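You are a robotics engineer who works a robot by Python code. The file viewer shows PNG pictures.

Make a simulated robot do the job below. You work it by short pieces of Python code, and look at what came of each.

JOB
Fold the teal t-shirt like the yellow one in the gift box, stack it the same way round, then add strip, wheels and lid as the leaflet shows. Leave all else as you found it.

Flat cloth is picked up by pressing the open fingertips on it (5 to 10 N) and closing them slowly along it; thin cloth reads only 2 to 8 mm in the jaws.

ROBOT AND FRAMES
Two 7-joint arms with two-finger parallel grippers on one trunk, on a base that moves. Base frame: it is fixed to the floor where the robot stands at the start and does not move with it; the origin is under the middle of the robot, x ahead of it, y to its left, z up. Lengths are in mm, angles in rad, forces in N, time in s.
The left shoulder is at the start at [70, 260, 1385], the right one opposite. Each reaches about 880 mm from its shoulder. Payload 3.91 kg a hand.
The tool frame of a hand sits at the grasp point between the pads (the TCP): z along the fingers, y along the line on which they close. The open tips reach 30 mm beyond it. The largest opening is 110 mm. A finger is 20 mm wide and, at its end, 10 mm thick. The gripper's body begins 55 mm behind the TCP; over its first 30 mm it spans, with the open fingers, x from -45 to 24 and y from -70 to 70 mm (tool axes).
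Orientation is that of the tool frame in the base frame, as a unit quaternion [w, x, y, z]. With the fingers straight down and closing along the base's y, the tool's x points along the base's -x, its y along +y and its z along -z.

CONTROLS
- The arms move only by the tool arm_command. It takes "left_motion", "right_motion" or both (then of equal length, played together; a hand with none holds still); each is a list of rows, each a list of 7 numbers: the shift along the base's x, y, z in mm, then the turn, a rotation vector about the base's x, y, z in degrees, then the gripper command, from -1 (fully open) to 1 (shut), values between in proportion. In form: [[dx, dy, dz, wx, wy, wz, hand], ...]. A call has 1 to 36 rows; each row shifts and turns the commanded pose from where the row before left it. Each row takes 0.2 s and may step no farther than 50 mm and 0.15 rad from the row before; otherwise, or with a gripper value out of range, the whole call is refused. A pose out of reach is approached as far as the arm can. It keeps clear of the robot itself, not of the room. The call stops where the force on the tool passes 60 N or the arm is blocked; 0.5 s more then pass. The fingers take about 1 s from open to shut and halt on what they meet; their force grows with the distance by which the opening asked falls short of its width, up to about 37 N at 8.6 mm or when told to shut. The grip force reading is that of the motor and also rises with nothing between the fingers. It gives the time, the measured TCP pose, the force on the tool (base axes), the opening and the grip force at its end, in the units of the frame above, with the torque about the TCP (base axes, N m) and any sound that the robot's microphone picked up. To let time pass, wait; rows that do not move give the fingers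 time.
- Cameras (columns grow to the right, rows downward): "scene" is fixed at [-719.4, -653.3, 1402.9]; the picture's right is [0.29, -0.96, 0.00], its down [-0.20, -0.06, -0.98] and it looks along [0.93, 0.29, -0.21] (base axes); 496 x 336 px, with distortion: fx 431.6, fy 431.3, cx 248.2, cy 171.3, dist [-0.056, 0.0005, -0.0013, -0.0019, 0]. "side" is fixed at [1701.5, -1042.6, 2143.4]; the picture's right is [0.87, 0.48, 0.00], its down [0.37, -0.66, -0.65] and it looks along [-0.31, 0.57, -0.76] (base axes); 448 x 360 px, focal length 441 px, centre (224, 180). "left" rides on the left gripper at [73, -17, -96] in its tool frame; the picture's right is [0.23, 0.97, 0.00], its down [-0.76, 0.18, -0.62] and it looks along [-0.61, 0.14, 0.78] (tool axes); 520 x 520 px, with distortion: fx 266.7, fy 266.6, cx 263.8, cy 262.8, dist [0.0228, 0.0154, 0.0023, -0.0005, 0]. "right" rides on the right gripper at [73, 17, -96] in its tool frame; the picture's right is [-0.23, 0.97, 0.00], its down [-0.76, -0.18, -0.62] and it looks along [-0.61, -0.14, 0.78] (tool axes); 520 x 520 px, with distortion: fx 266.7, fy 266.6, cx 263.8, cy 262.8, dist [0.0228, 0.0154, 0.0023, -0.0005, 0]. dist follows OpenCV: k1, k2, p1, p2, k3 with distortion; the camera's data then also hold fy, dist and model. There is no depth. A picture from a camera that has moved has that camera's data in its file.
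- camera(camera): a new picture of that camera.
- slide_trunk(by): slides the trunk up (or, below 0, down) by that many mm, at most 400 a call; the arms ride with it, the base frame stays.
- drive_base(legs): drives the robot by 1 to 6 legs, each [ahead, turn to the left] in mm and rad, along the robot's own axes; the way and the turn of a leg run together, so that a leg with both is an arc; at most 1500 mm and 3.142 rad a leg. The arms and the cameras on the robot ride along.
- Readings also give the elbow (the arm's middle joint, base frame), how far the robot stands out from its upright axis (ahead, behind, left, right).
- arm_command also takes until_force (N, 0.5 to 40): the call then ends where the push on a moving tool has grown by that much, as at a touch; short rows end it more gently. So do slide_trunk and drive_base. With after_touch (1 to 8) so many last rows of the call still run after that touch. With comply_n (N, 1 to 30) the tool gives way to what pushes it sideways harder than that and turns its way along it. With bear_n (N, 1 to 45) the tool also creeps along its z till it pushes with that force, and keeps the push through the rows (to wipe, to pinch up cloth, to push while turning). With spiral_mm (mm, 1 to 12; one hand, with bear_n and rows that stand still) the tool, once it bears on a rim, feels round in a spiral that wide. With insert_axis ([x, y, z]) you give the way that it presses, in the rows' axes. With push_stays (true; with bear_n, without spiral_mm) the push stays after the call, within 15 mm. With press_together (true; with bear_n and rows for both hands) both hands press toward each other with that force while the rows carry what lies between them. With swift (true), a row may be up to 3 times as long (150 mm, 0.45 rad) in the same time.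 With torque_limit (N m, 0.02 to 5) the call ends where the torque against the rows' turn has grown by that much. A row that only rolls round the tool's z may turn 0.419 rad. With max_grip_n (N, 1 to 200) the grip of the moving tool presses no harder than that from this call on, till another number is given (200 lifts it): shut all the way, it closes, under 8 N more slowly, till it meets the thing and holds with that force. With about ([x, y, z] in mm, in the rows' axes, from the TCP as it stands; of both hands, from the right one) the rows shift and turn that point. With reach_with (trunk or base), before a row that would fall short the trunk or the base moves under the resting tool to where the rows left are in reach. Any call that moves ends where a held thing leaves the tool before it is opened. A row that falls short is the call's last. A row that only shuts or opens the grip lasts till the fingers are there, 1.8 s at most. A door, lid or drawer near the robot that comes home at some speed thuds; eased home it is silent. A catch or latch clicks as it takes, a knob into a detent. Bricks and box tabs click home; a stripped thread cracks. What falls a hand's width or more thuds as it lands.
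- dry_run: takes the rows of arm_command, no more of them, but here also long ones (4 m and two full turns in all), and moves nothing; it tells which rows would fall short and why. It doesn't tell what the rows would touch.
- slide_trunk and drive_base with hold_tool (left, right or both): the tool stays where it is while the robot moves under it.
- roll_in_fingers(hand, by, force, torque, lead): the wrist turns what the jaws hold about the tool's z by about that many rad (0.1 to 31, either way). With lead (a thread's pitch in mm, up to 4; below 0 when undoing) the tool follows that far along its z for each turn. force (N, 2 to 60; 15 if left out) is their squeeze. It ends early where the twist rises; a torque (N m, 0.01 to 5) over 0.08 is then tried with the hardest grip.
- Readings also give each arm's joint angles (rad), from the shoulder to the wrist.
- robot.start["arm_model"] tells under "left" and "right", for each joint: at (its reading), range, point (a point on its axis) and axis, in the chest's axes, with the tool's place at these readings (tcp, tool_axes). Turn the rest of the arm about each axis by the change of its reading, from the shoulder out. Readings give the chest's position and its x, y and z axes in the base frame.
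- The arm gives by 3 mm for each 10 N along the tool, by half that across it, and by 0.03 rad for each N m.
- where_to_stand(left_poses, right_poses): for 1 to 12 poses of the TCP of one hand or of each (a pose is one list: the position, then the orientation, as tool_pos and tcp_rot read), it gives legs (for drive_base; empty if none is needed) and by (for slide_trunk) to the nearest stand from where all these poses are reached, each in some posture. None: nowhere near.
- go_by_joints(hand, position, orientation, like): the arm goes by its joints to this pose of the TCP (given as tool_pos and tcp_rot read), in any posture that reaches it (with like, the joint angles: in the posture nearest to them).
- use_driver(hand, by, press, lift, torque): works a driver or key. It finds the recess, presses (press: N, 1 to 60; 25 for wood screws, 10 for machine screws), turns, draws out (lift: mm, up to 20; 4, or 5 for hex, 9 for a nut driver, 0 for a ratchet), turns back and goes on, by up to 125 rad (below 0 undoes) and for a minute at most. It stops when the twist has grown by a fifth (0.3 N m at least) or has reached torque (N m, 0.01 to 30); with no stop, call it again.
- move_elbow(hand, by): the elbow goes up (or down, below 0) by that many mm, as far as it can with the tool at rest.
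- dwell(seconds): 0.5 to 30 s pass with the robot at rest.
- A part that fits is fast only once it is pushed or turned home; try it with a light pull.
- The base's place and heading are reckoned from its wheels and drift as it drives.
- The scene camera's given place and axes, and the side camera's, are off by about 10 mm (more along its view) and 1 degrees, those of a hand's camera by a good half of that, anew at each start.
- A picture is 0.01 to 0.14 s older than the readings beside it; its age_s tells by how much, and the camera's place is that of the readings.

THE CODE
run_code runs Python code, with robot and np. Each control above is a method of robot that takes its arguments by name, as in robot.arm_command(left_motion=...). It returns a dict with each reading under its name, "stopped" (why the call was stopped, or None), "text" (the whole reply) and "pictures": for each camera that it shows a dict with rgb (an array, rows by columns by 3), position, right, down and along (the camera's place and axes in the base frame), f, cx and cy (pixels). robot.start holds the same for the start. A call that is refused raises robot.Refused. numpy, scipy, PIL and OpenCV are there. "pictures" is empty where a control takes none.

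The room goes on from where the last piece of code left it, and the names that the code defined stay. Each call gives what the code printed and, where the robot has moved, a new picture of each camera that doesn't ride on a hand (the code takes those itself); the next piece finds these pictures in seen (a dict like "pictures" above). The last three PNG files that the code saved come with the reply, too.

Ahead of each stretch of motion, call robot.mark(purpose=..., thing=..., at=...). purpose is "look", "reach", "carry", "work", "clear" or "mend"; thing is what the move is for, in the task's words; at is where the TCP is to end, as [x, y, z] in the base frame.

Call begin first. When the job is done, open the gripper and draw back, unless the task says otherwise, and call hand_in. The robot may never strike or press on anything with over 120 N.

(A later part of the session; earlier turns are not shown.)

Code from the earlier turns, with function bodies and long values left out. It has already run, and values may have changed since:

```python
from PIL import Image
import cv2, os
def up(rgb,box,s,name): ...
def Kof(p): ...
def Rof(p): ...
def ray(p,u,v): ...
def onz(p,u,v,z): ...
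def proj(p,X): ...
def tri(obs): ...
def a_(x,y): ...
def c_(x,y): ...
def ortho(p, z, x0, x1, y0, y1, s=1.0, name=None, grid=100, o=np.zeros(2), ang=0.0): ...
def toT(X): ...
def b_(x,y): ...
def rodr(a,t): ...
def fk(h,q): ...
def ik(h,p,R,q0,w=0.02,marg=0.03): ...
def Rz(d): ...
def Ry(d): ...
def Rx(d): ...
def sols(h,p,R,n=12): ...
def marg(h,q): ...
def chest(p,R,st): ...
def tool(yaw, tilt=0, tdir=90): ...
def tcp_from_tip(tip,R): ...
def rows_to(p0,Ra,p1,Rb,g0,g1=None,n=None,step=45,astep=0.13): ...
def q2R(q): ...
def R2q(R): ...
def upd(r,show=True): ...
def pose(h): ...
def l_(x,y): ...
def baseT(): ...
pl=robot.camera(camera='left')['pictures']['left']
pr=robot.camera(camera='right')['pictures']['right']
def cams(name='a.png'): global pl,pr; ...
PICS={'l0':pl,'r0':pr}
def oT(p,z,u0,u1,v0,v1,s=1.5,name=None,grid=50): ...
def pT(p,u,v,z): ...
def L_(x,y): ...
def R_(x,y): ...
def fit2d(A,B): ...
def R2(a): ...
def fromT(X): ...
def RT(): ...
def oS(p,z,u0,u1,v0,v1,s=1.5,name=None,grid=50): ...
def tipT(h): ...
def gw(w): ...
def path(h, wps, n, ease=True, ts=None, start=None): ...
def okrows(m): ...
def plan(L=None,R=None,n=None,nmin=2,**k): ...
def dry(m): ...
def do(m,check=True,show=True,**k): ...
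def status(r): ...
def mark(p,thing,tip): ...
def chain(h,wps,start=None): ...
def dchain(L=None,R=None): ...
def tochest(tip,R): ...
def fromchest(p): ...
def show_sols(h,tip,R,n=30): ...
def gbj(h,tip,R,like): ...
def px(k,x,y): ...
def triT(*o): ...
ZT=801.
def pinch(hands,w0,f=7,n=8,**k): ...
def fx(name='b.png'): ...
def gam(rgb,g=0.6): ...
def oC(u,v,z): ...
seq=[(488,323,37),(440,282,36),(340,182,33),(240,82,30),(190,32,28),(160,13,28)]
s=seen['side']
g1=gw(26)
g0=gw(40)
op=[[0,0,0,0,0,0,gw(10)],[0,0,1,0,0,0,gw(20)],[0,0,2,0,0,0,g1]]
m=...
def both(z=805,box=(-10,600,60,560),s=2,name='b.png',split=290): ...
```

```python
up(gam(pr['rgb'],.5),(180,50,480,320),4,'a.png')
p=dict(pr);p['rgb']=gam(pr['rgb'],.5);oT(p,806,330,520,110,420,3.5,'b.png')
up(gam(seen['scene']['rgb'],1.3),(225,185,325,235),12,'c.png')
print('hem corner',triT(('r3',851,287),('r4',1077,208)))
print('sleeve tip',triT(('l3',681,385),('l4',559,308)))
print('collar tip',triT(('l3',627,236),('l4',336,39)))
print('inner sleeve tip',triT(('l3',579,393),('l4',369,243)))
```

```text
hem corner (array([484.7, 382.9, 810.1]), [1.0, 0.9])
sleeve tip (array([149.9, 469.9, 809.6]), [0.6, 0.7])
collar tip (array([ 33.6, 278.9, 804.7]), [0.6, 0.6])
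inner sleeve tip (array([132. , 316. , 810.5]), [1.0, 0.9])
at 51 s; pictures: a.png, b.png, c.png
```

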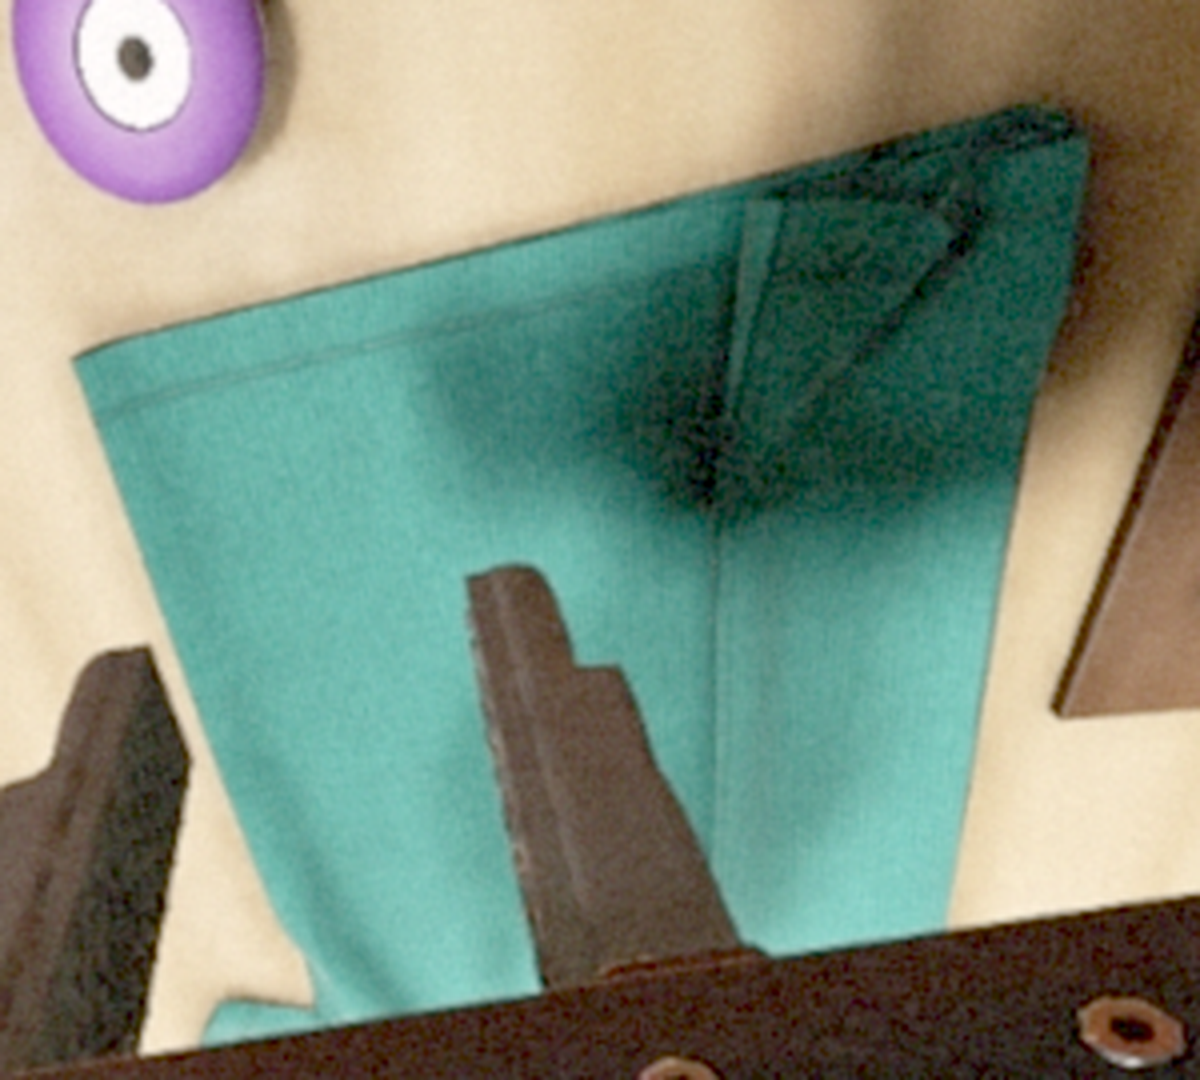

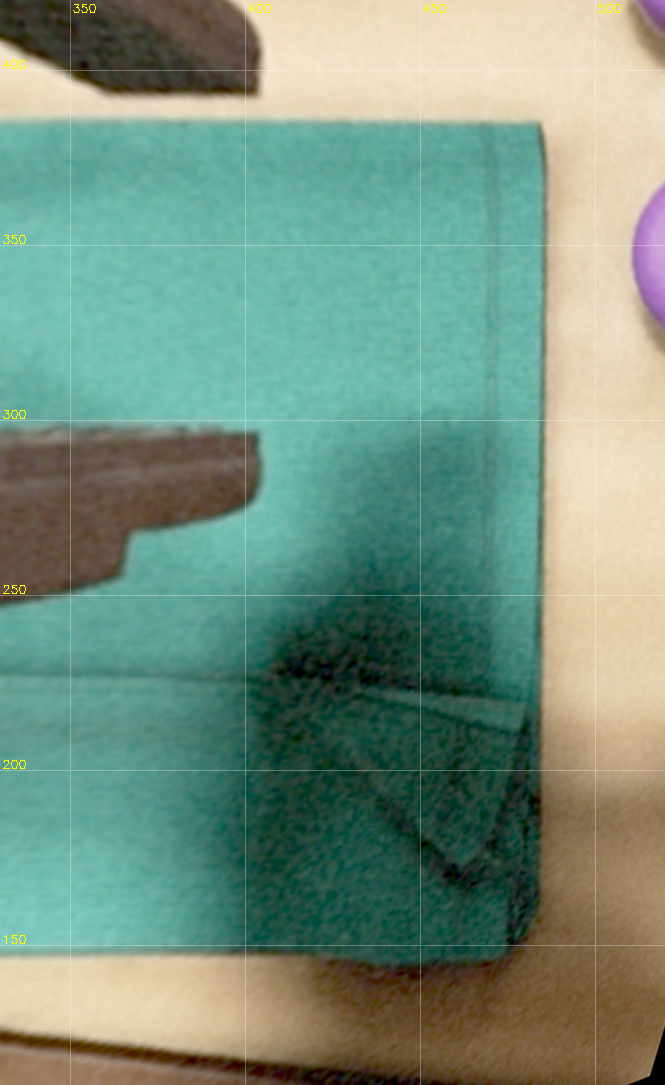

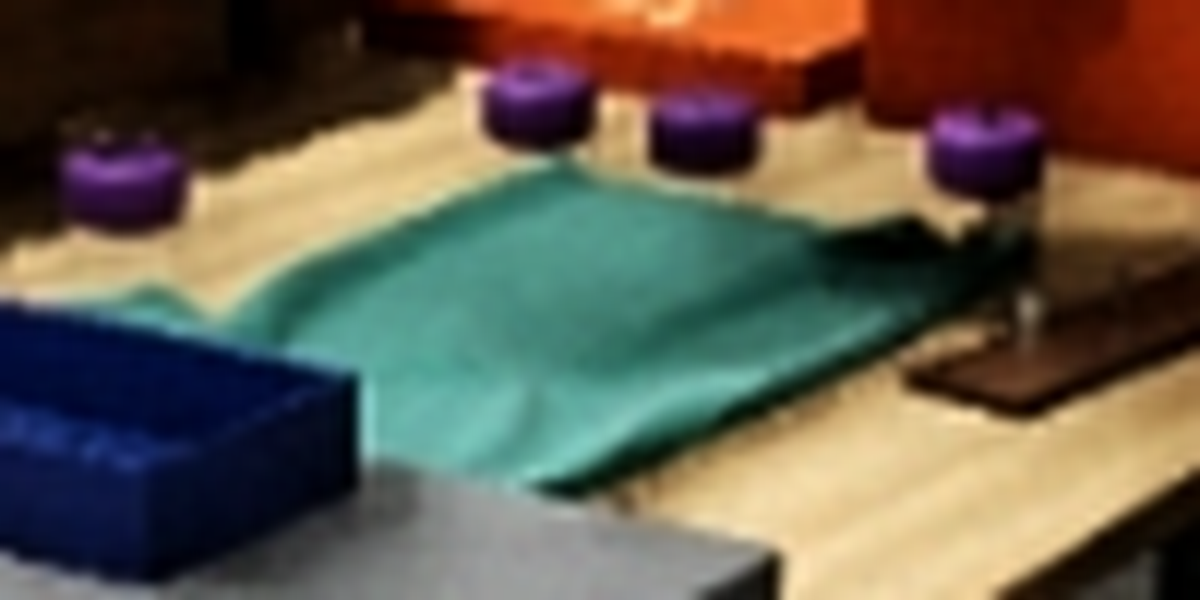

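```python
def vecT(d): return list(RT()@np.array(d,float))
def pinch2(spec,f=7,n=7):
    # spec: hand -> (opening, shift in table frame while closing)
    m={}
    for h,(w0,sh) in spec.items():
        m[h+'_motion']=[[0,0,0,0,0,0,gw(w0)]]*3+[vecT(np.array(sh)/n)+[0,0,0,gw(w0*(1-(i+1)/n))] for i in range(n)]+[[0,0,0,0,0,0,1]]
    return do(m,check=False,bear_n=f)
mark('reach','teal t-shirt: far sleeve and far hem corner',[158,430,ZT])
m=plan(L=[([152,422,ZT+70],tool(180),gw(38)),([158,430,ZT+25],tool(180),gw(38)),([158,430,ZT+5],tool(180),gw(38))],
       R=[([467,358,ZT+70],tool(0),gw(33)),([468,360,ZT+25],tool(0),gw(33)),([468,360,ZT+5],tool(0),gw(33))],n=9)
r=do(m);cams()
```

```text
dry: 9 rows; every row is in reach
t 53.4 stopped: None base [ 430.  -167.2   92.8] chest z 1382.2
  left tip [158.3 429.4 805.5] F_T [-0.  -0.2  0. ] w 38.2 g 0.0 q [ 1.19  0.19 -2.02  0.66 -0.96  0.14  0.56]
  right tip [468.3 360.3 806.1] F_T [ 0.2 -0.5  0.1] w 33.6 g 0.1 q [ 1.26 -0.06 -2.22  1.02 -0.89  0.04  1.24]
at 53 s; pictures: scene, side, a.png
```

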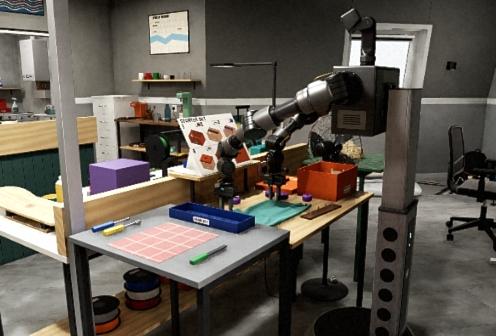

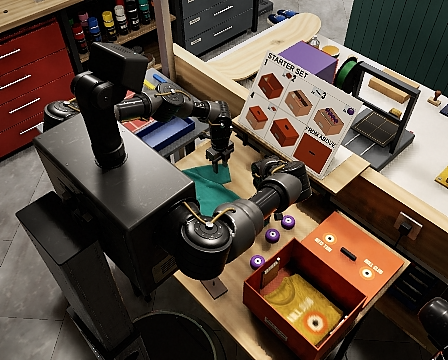

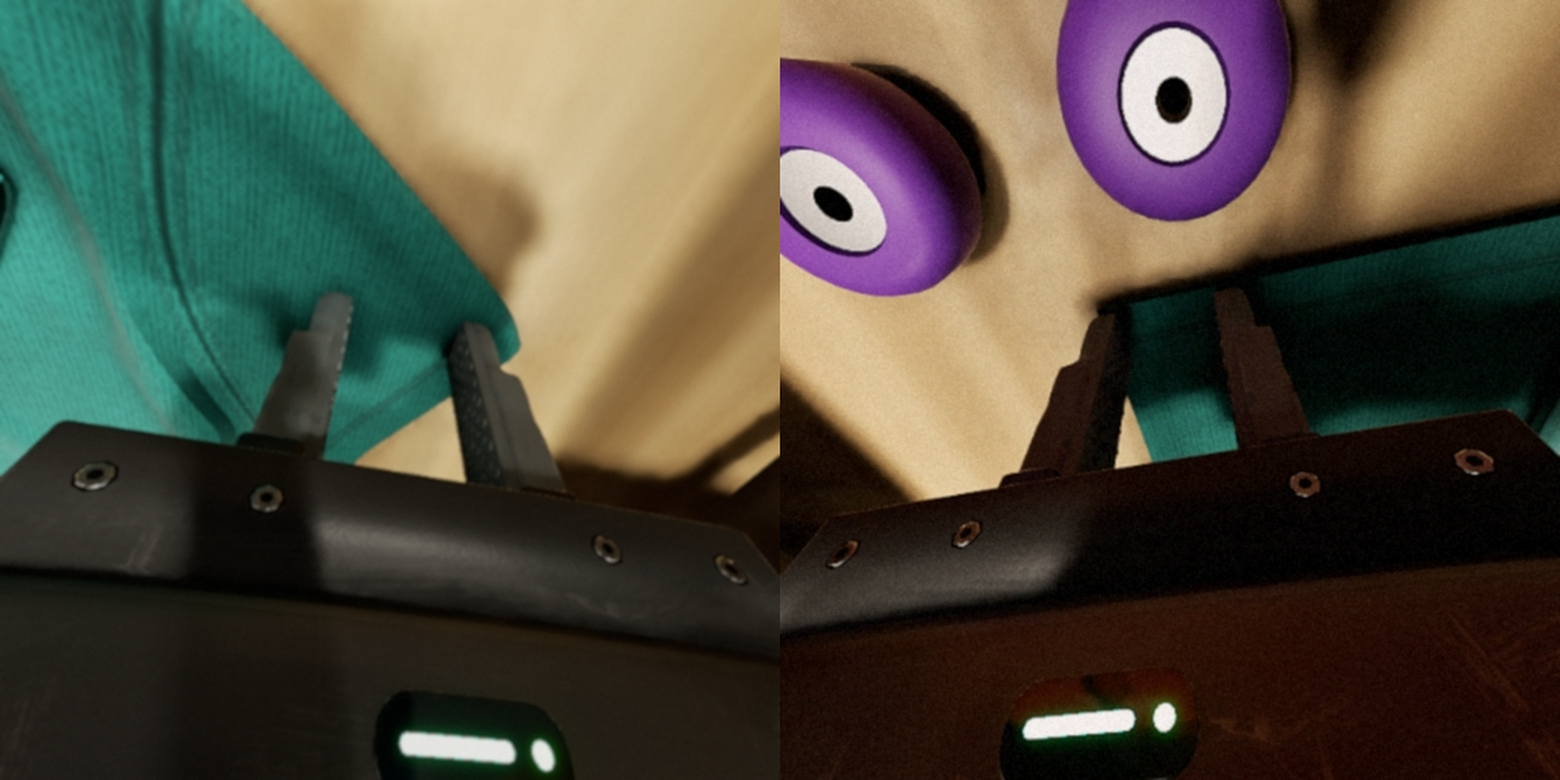

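```python
mark('work','teal t-shirt: pinch sleeve and hem corner',[158,413,ZT])
r=pinch2({'left':(38,[0,-17,0]),'right':(33,[0,-14.5,0])});cams()
```

```text
t 55.8 stopped: None base [ 430.  -167.2   92.8] chest z 1382.2
  left tip [158.7 414.8 802.2] F_T [-0.4  2.3  6.8] w 2.1 g 35.9 q [ 1.19  0.25 -1.98  0.79 -0.95  0.06  0.6 ]
  right tip [467.2 346.1 802.2] F_T [0.2 1.  5.2] w 2.1 g 37.0 q [ 1.25 -0.05 -2.21  1.08 -0.89 -0.02  1.27]
at 56 s; pictures: scene, side, a.png
```

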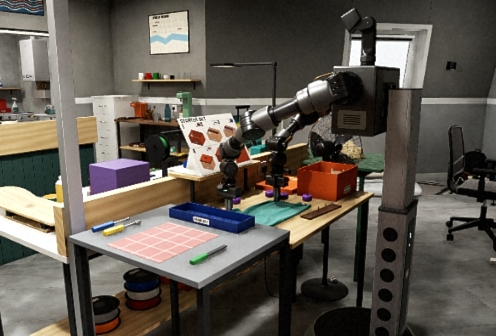

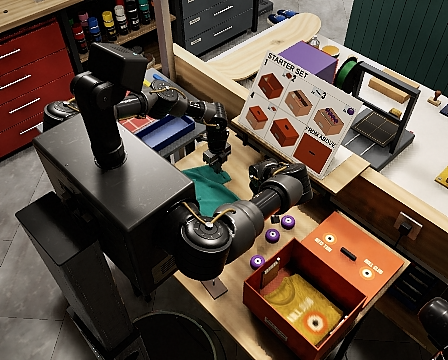

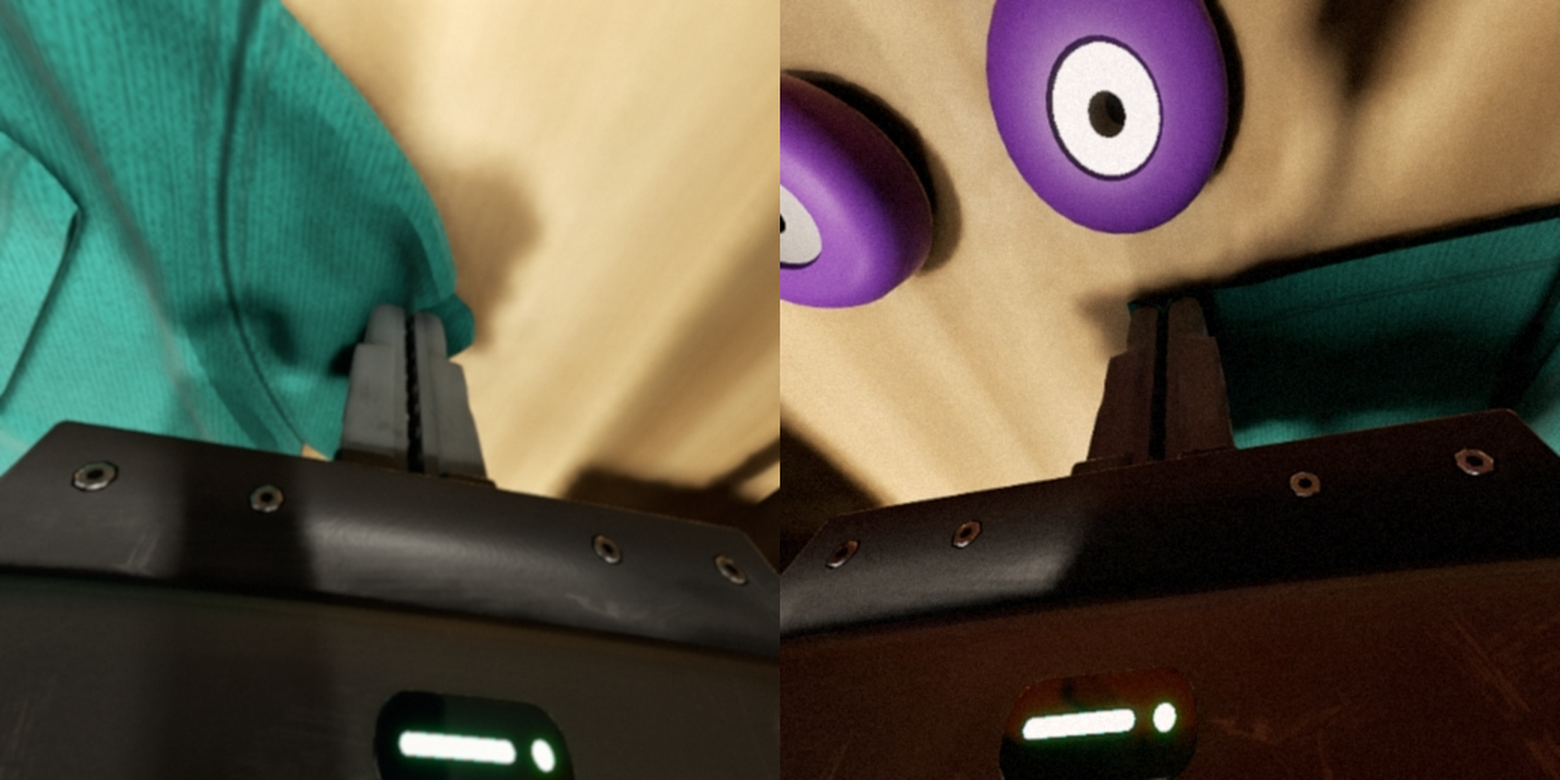

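```python
def arc(u,v0,v1,H,hend,yaw,t1,ths):
    vc=(v0+v1)/2;r=(v0-v1)/2;out=[]
    for th in ths:
        a=np.radians(th);out.append(([u,vc+r*np.cos(a),ZT+2+H*np.sin(a)+hend*th/180],tool(yaw,t1*min(1,th/150)),1))
    return out
ths=[15,35,55,75,95,110]
A2=dict(L=lambda t:arc(158.5,414,215,84,16,180,30,t),R=lambda t:arc(467.5,346,292,30,16,0,30,t))
mark('work','teal t-shirt: fold the second side in',[158,215,ZT+18])
m=plan(L=A2['L'](ths),R=A2['R'](ths),n=11,ts=[0]+ths)
r=do(m);cams();fx();
```

```text
dry: 11 rows; every row is in reach
t 58.4 stopped: None base [ 430.  -167.2   92.8] chest z 1383.4
  left tip [157.5 278.2 888.2] F_T [ 0.1 -0.1 -0.2] w 2.1 g 36.5 q [ 1.22  0.71 -1.95  2.   -0.91 -0.84  1.07]
  right tip [467.8 309.5 838.2] F_T [ 0.4 -0.2  0.2] w 2.1 g 37.3 q [ 1.26  0.02 -2.18  1.59 -0.98 -0.7   1.62]
at 59 s; pictures: scene, side, a.png, b.png
```

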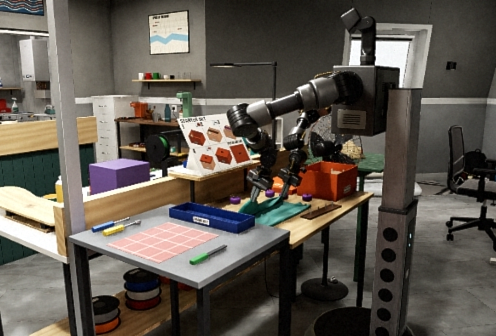

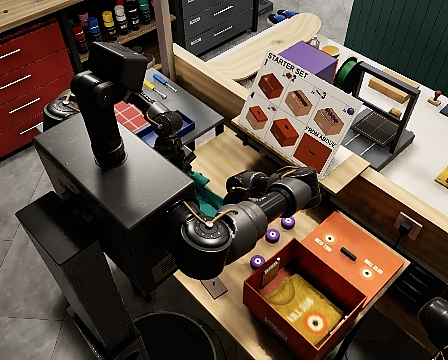

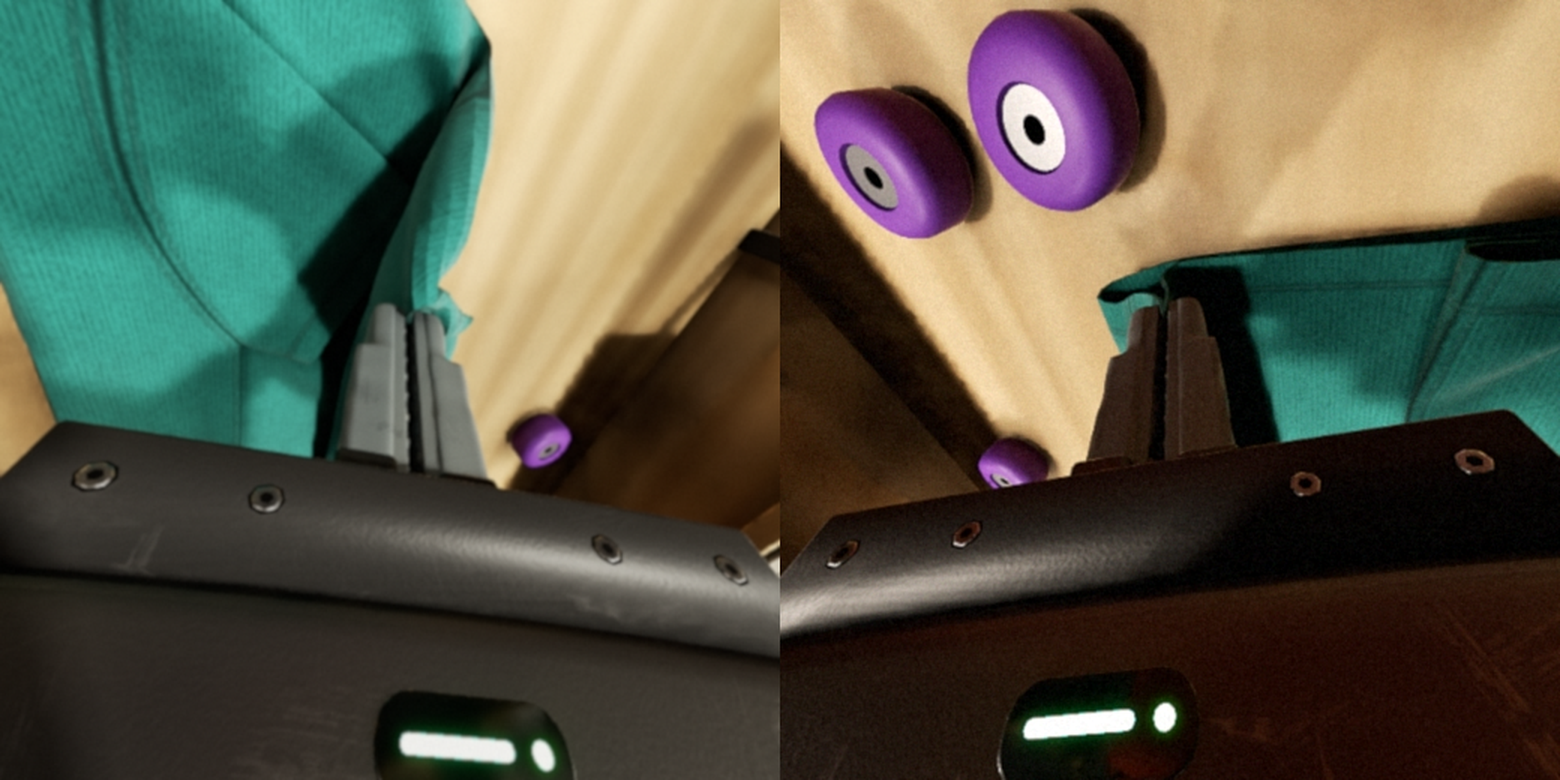

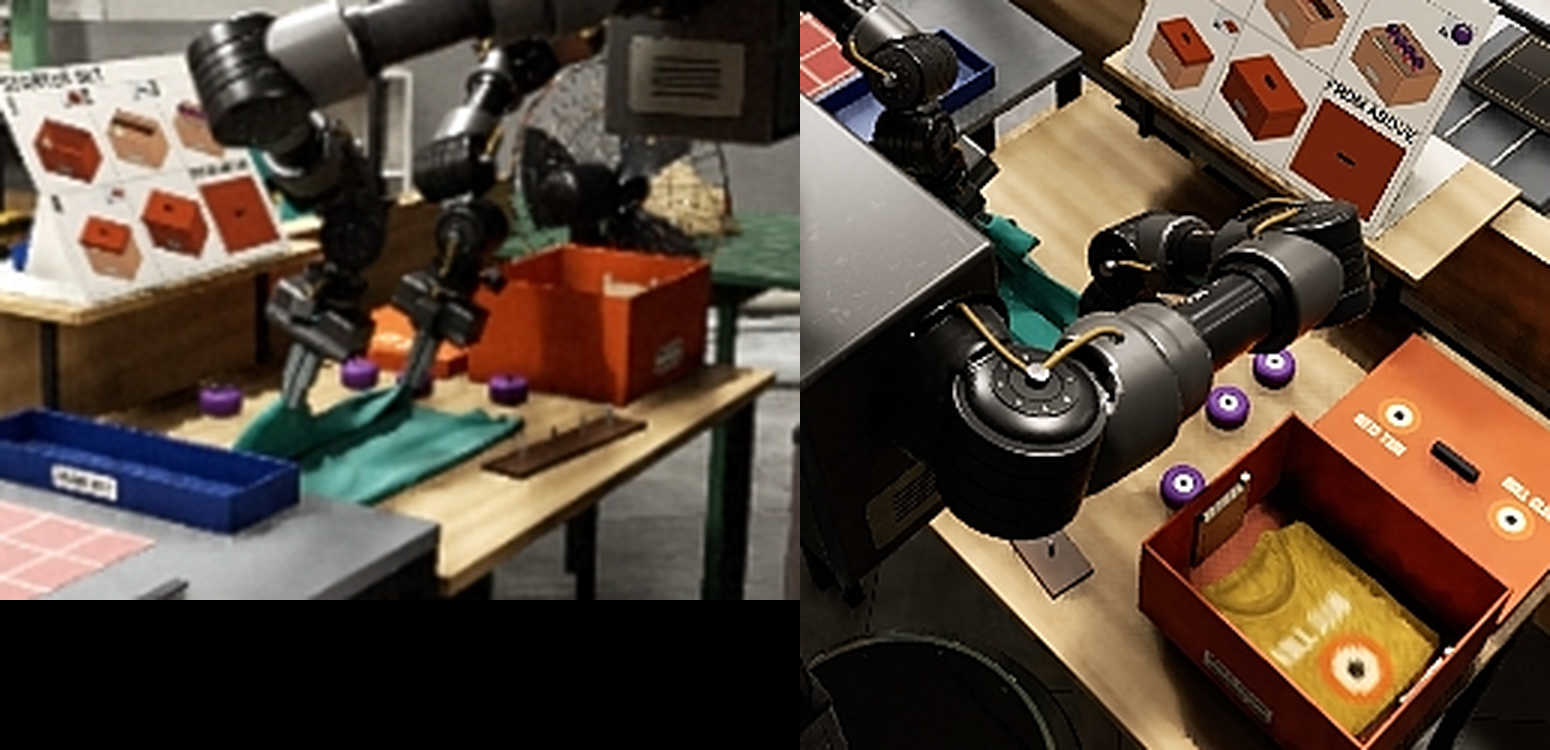

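```python
PICS['l5']=pl;PICS['r5']=pr
def marks(p,pts,box,s,name,g=.5):
    im=np.array(Image.fromarray(gam(p['rgb'],g)).crop(box).resize((int((box[2]-box[0])*s),int((box[3]-box[1])*s)),Image.LANCZOS))
    for X,lab in pts:
        u,v=proj(p,fromT(X))[0];c=(int((u+.5-box[0])*s),int((v+.5-box[1])*s));cv2.circle(im,c,3,(255,0,0),-1);cv2.putText(im,lab,(c[0]+4,c[1]-4),0,.45,(255,0,0),1)
    Image.fromarray(im).save(name)
marks(pr,[([485,v,803],str(v)) for v in range(200,400,20)],(180,120,500,300),4.5,'a.png')
oT(pl,805,20,330,120,450,3,'b.png')
up(seen['side']['rgb'],(170,150,250,230),10,'c.png')
```

```text
at 59 s; pictures: a.png, b.png, c.png
```

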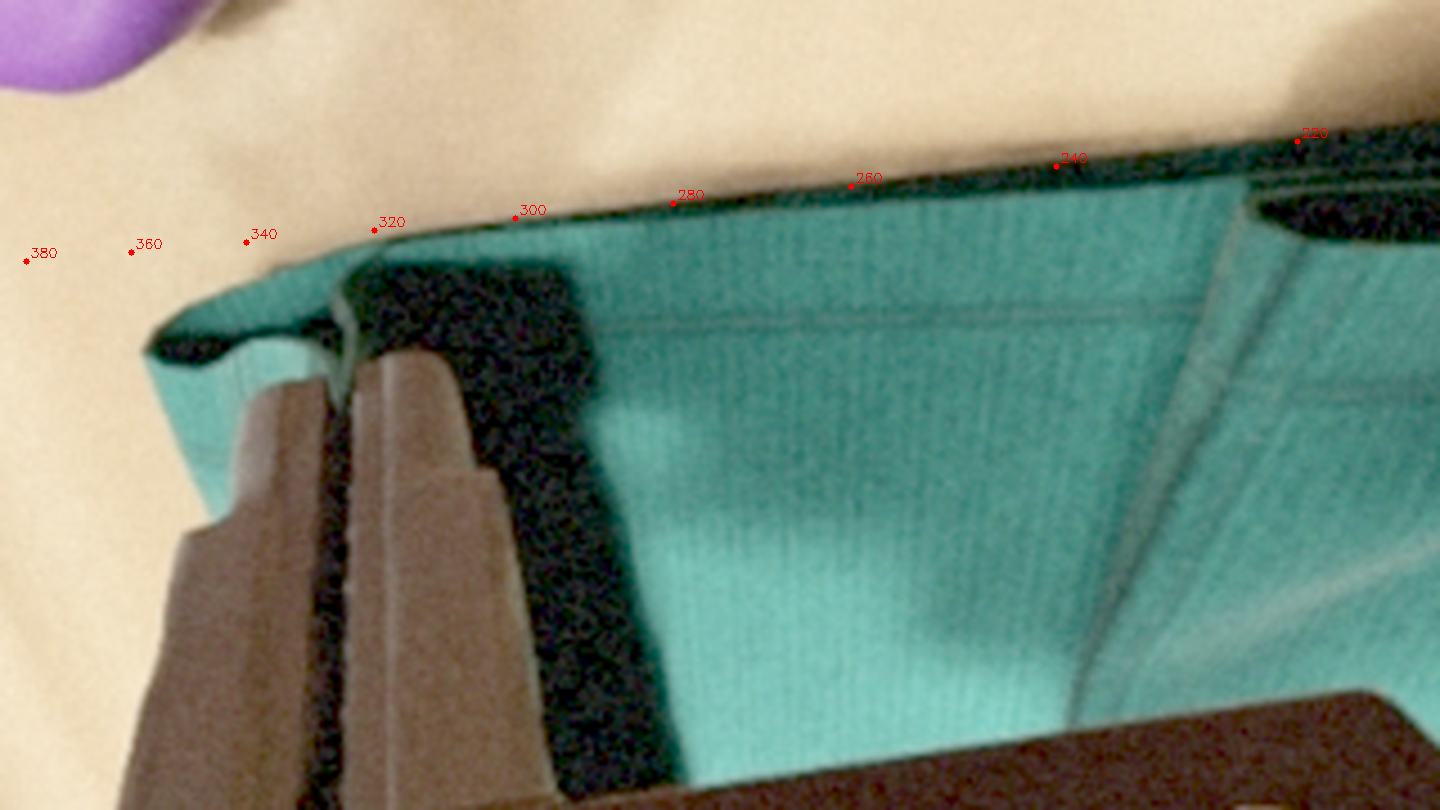

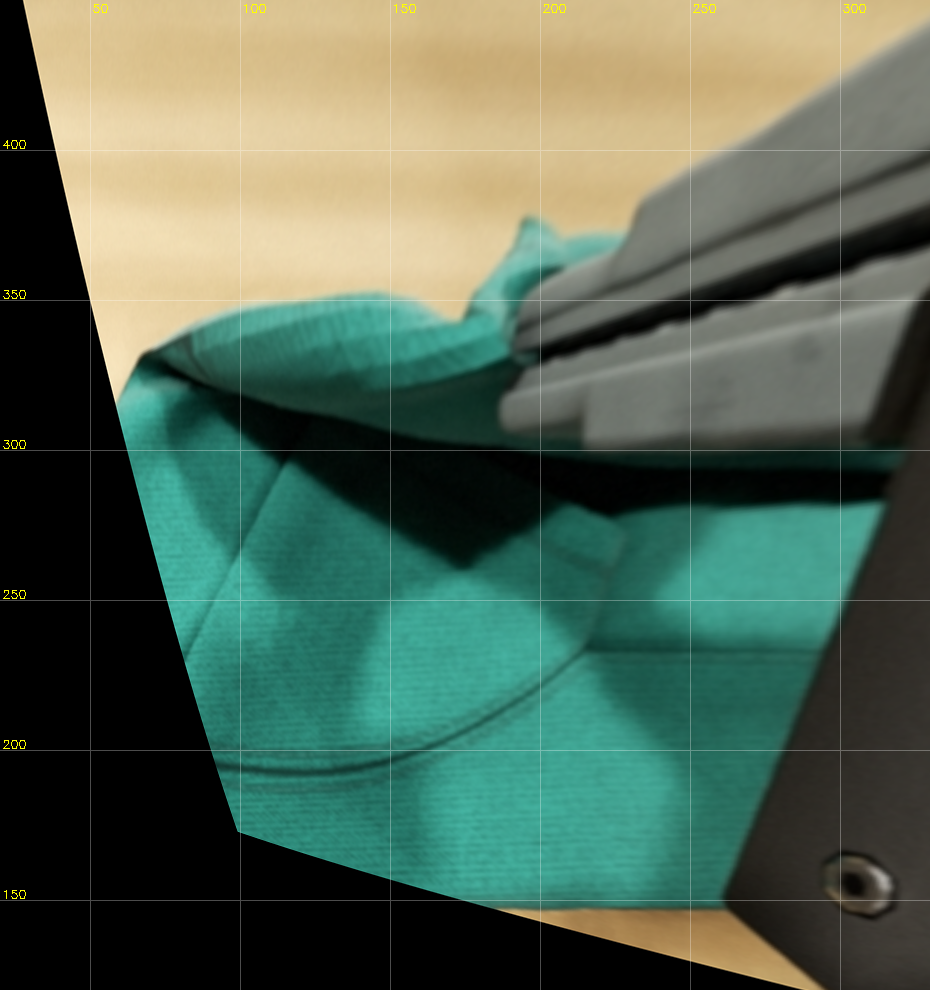

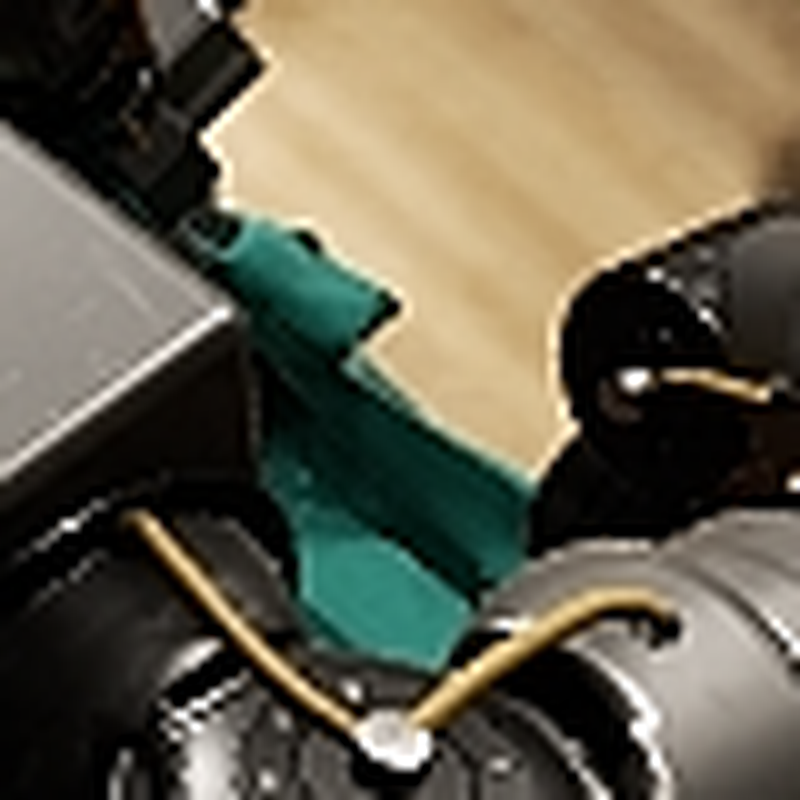

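```python
m=plan(L=[([158.5,250,ZT+72],tool(180,27),1),([158.5,225,ZT+48],tool(180,30),1),([158.5,208,ZT+24],tool(180,32),1)],
       R=[([467.5,280,ZT+40],tool(0,27),1),([467.5,255,ZT+35],tool(0,30),1),([467.5,235,ZT+25],tool(0,32),1)],n=8,ts=[0,1,2,3])
r=do(m);cams();PICS['l6']=pl;PICS['r6']=pr
marks(pr,[([485,v,803],str(v)) for v in range(140,400,20)],(120,120,440,300),4.5,'b.png')
oT(pl,808,20,330,120,450,3,'c.png');
```

```text
dry: 8 rows; every row is in reach
t 61.0 stopped: None base [ 430.  -167.2   92.8] chest z 1383.3
  left tip [158.7 208.7 825.3] F_T [ 0.3 -0.6  0. ] w 2.1 g 36.5 q [ 0.9   0.79 -2.19  2.02  0.31 -1.14  0.09]
  right tip [467.9 234.7 826.1] F_T [0.2 0.2 0. ] w 2.1 g 37.0 q [ 1.11 -0.09 -2.24  1.72 -1.31 -1.06  2.07]
at 61 s; pictures: scene, side, a.png, b.png, c.png
```

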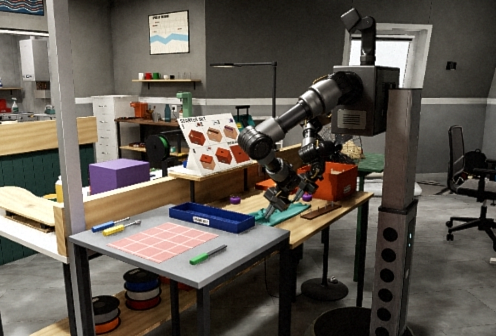

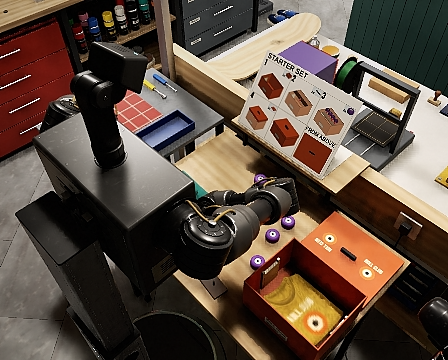

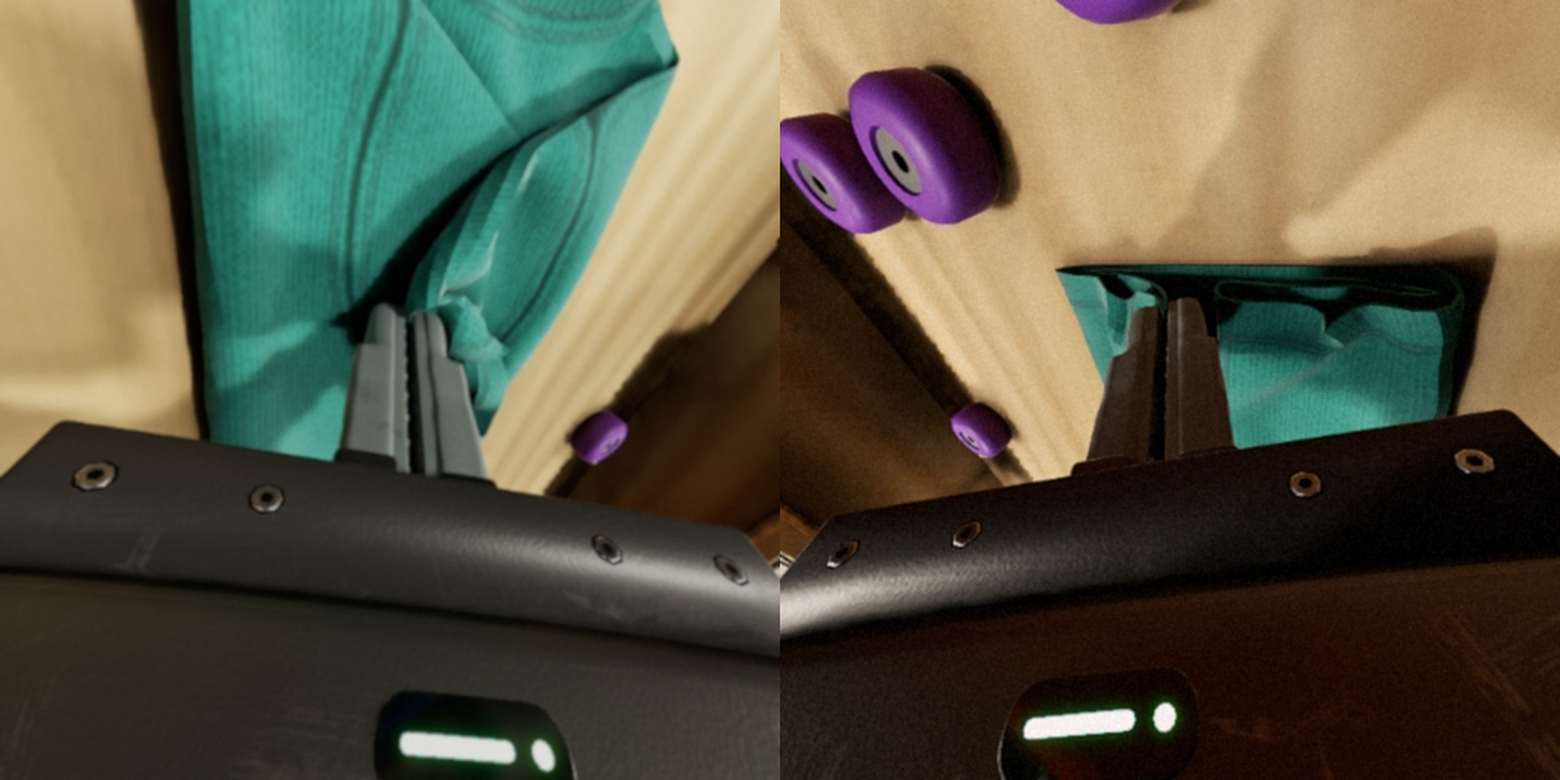

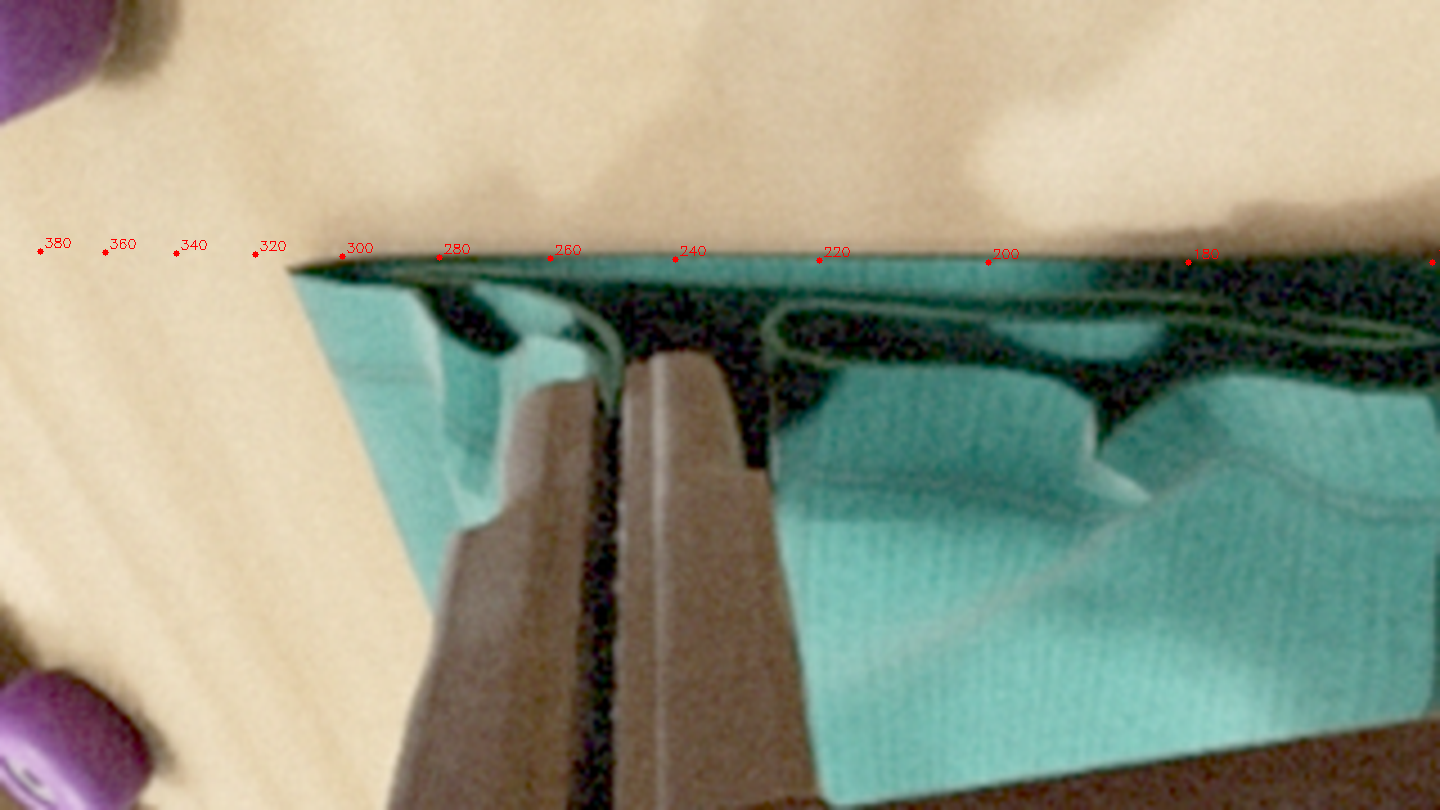

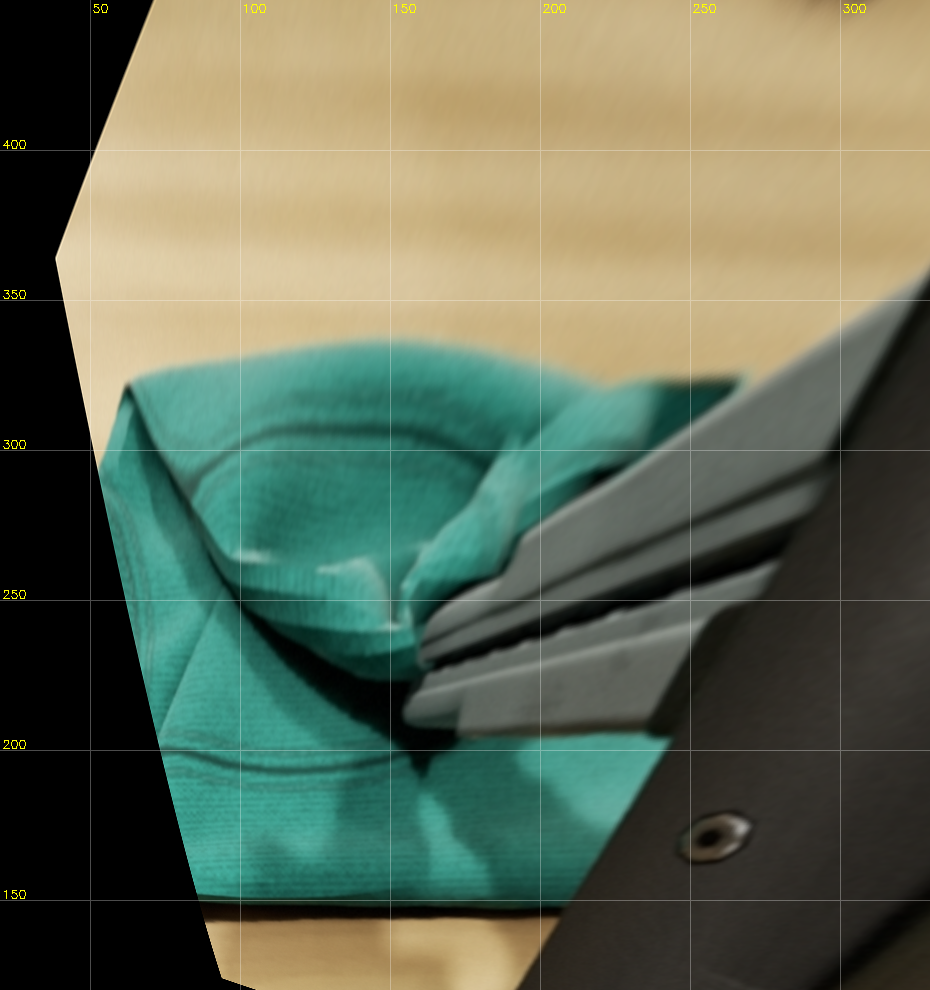

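```python
m=plan(L=[([158.5,183,ZT+22],tool(180,36),1)],n=3)
r=do(m);cams();PICS['l7']=pl
oT(pl,810,20,330,120,450,3,'c.png');
```

```text
dry: 3 rows; every row is in reach
t 65.1 stopped: None base [ 430.  -167.2   92.8] chest z 1383.3
  left tip [158.9 182.1 822.5] F_T [ 0.9 -0.5 -0.5] w 2.1 g 36.5 q [ 0.75  0.73 -2.31  2.02  1.04 -1.13 -0.48]
  right tip [467.9 234.5 826.4] F_T [0.1 0.1 0.3] w 2.1 g 37.1 q [ 1.11 -0.09 -2.24  1.72 -1.31 -1.06  2.07]
at 65 s; pictures: scene, side, a.png, c.png
```

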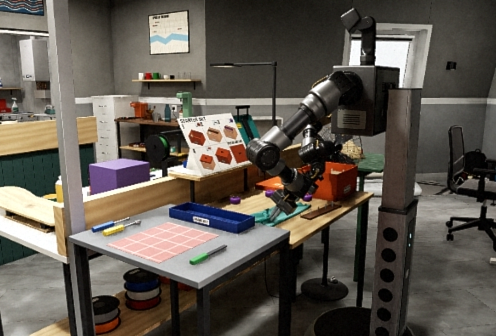

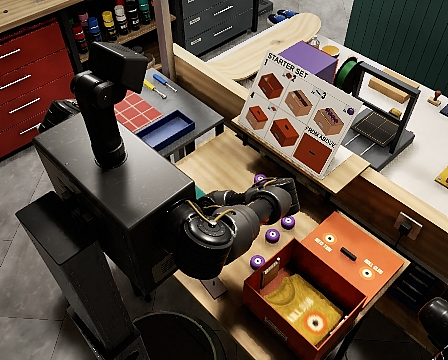

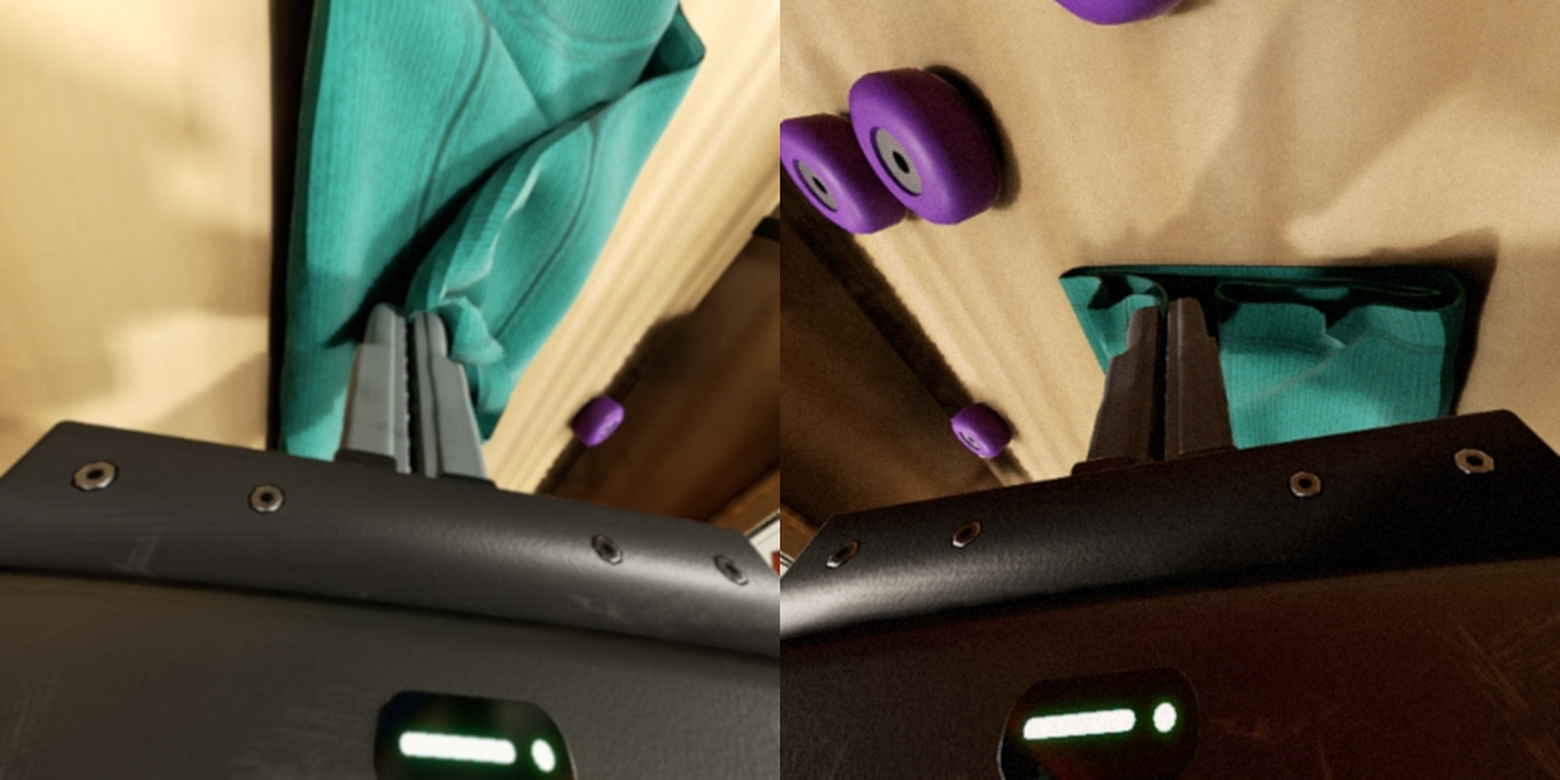

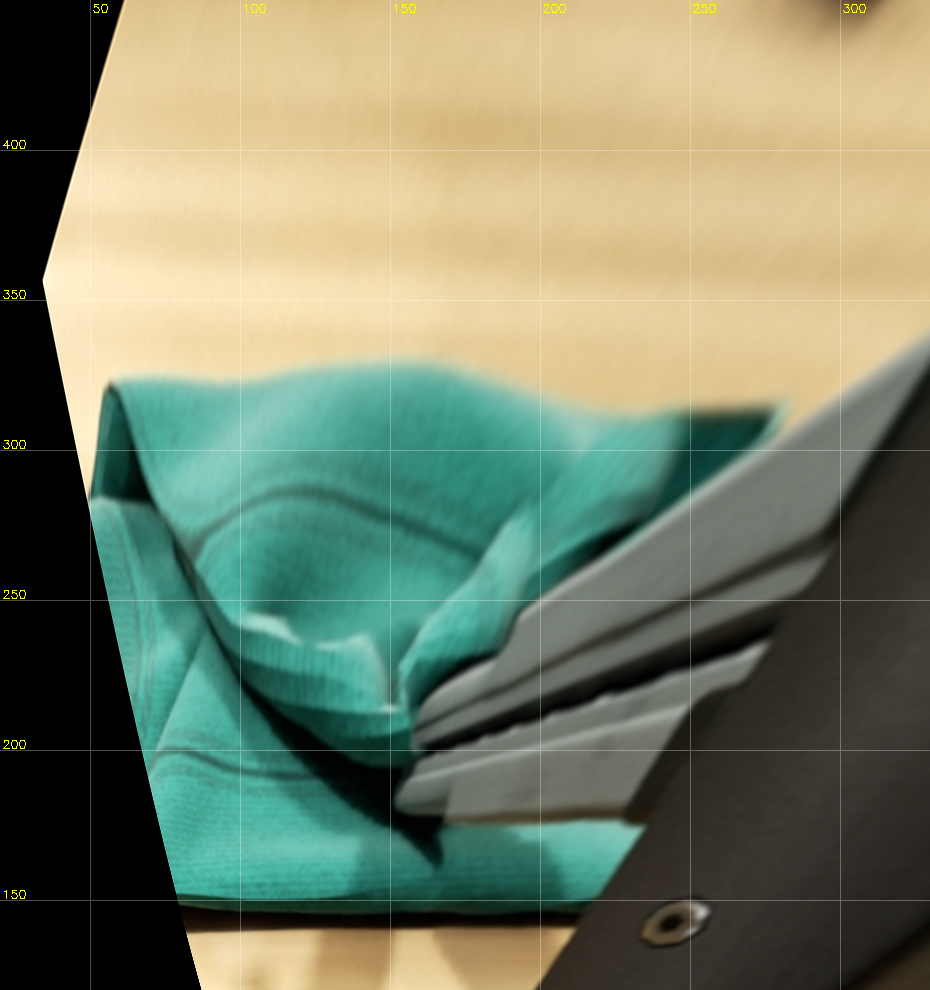

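```python
g1=gw(26);g0=gw(46)
m=plan(L=[([158.5,170,ZT+55],tool(180,33),g1),([165,185,ZT+120],tool(180,15),g0),([190,225,ZT+180],tool(185,0),g0)],
       R=[([467.5,222,ZT+58],tool(0,30),g1),([467,235,ZT+120],tool(8,14),g0),([465,270,ZT+170],tool(25,0),g0)],n=9)
if dry(m):
    mark('clear','teal t-shirt: let go of the second fold',[158,170,ZT+55])
    op=[[0,0,0,0,0,0,gw(10)],[0,0,1,0,0,0,gw(20)],vecT([0,-2,3])+[0,0,0,g1]]
    r=do(dict(left_motion=op,right_motion=op),check=False,show=False)
    mark('reach','teal t-shirt: hem',[465,290,ZT])
    m=plan(L=[([158.5,170,ZT+55],tool(180,33),g1),([165,185,ZT+120],tool(180,15),g0),([190,225,ZT+180],tool(185,0),g0)],
       R=[([467.5,222,ZT+58],tool(0,30),g1),([467,235,ZT+120],tool(8,14),g0),([465,270,ZT+170],tool(25,0),g0)],n=9)
    r=do(m);cams();PICS['l8']=pl;PICS['r8']=pr;both(810,(0,600,80,400),2.4,split=330);fx('c.png')
```

```text
dry: 9 rows; left hand would fall short: row 3, 4, 5, 6 (row 3: the arm can't take that pose from this posture; short by 9.0 mm and 0.035 rad; another posture of the arm reaches the last pose; with reach_with the robot looks for a place from which the rows are in reach)
at 65 s; pictures: scene, side
```

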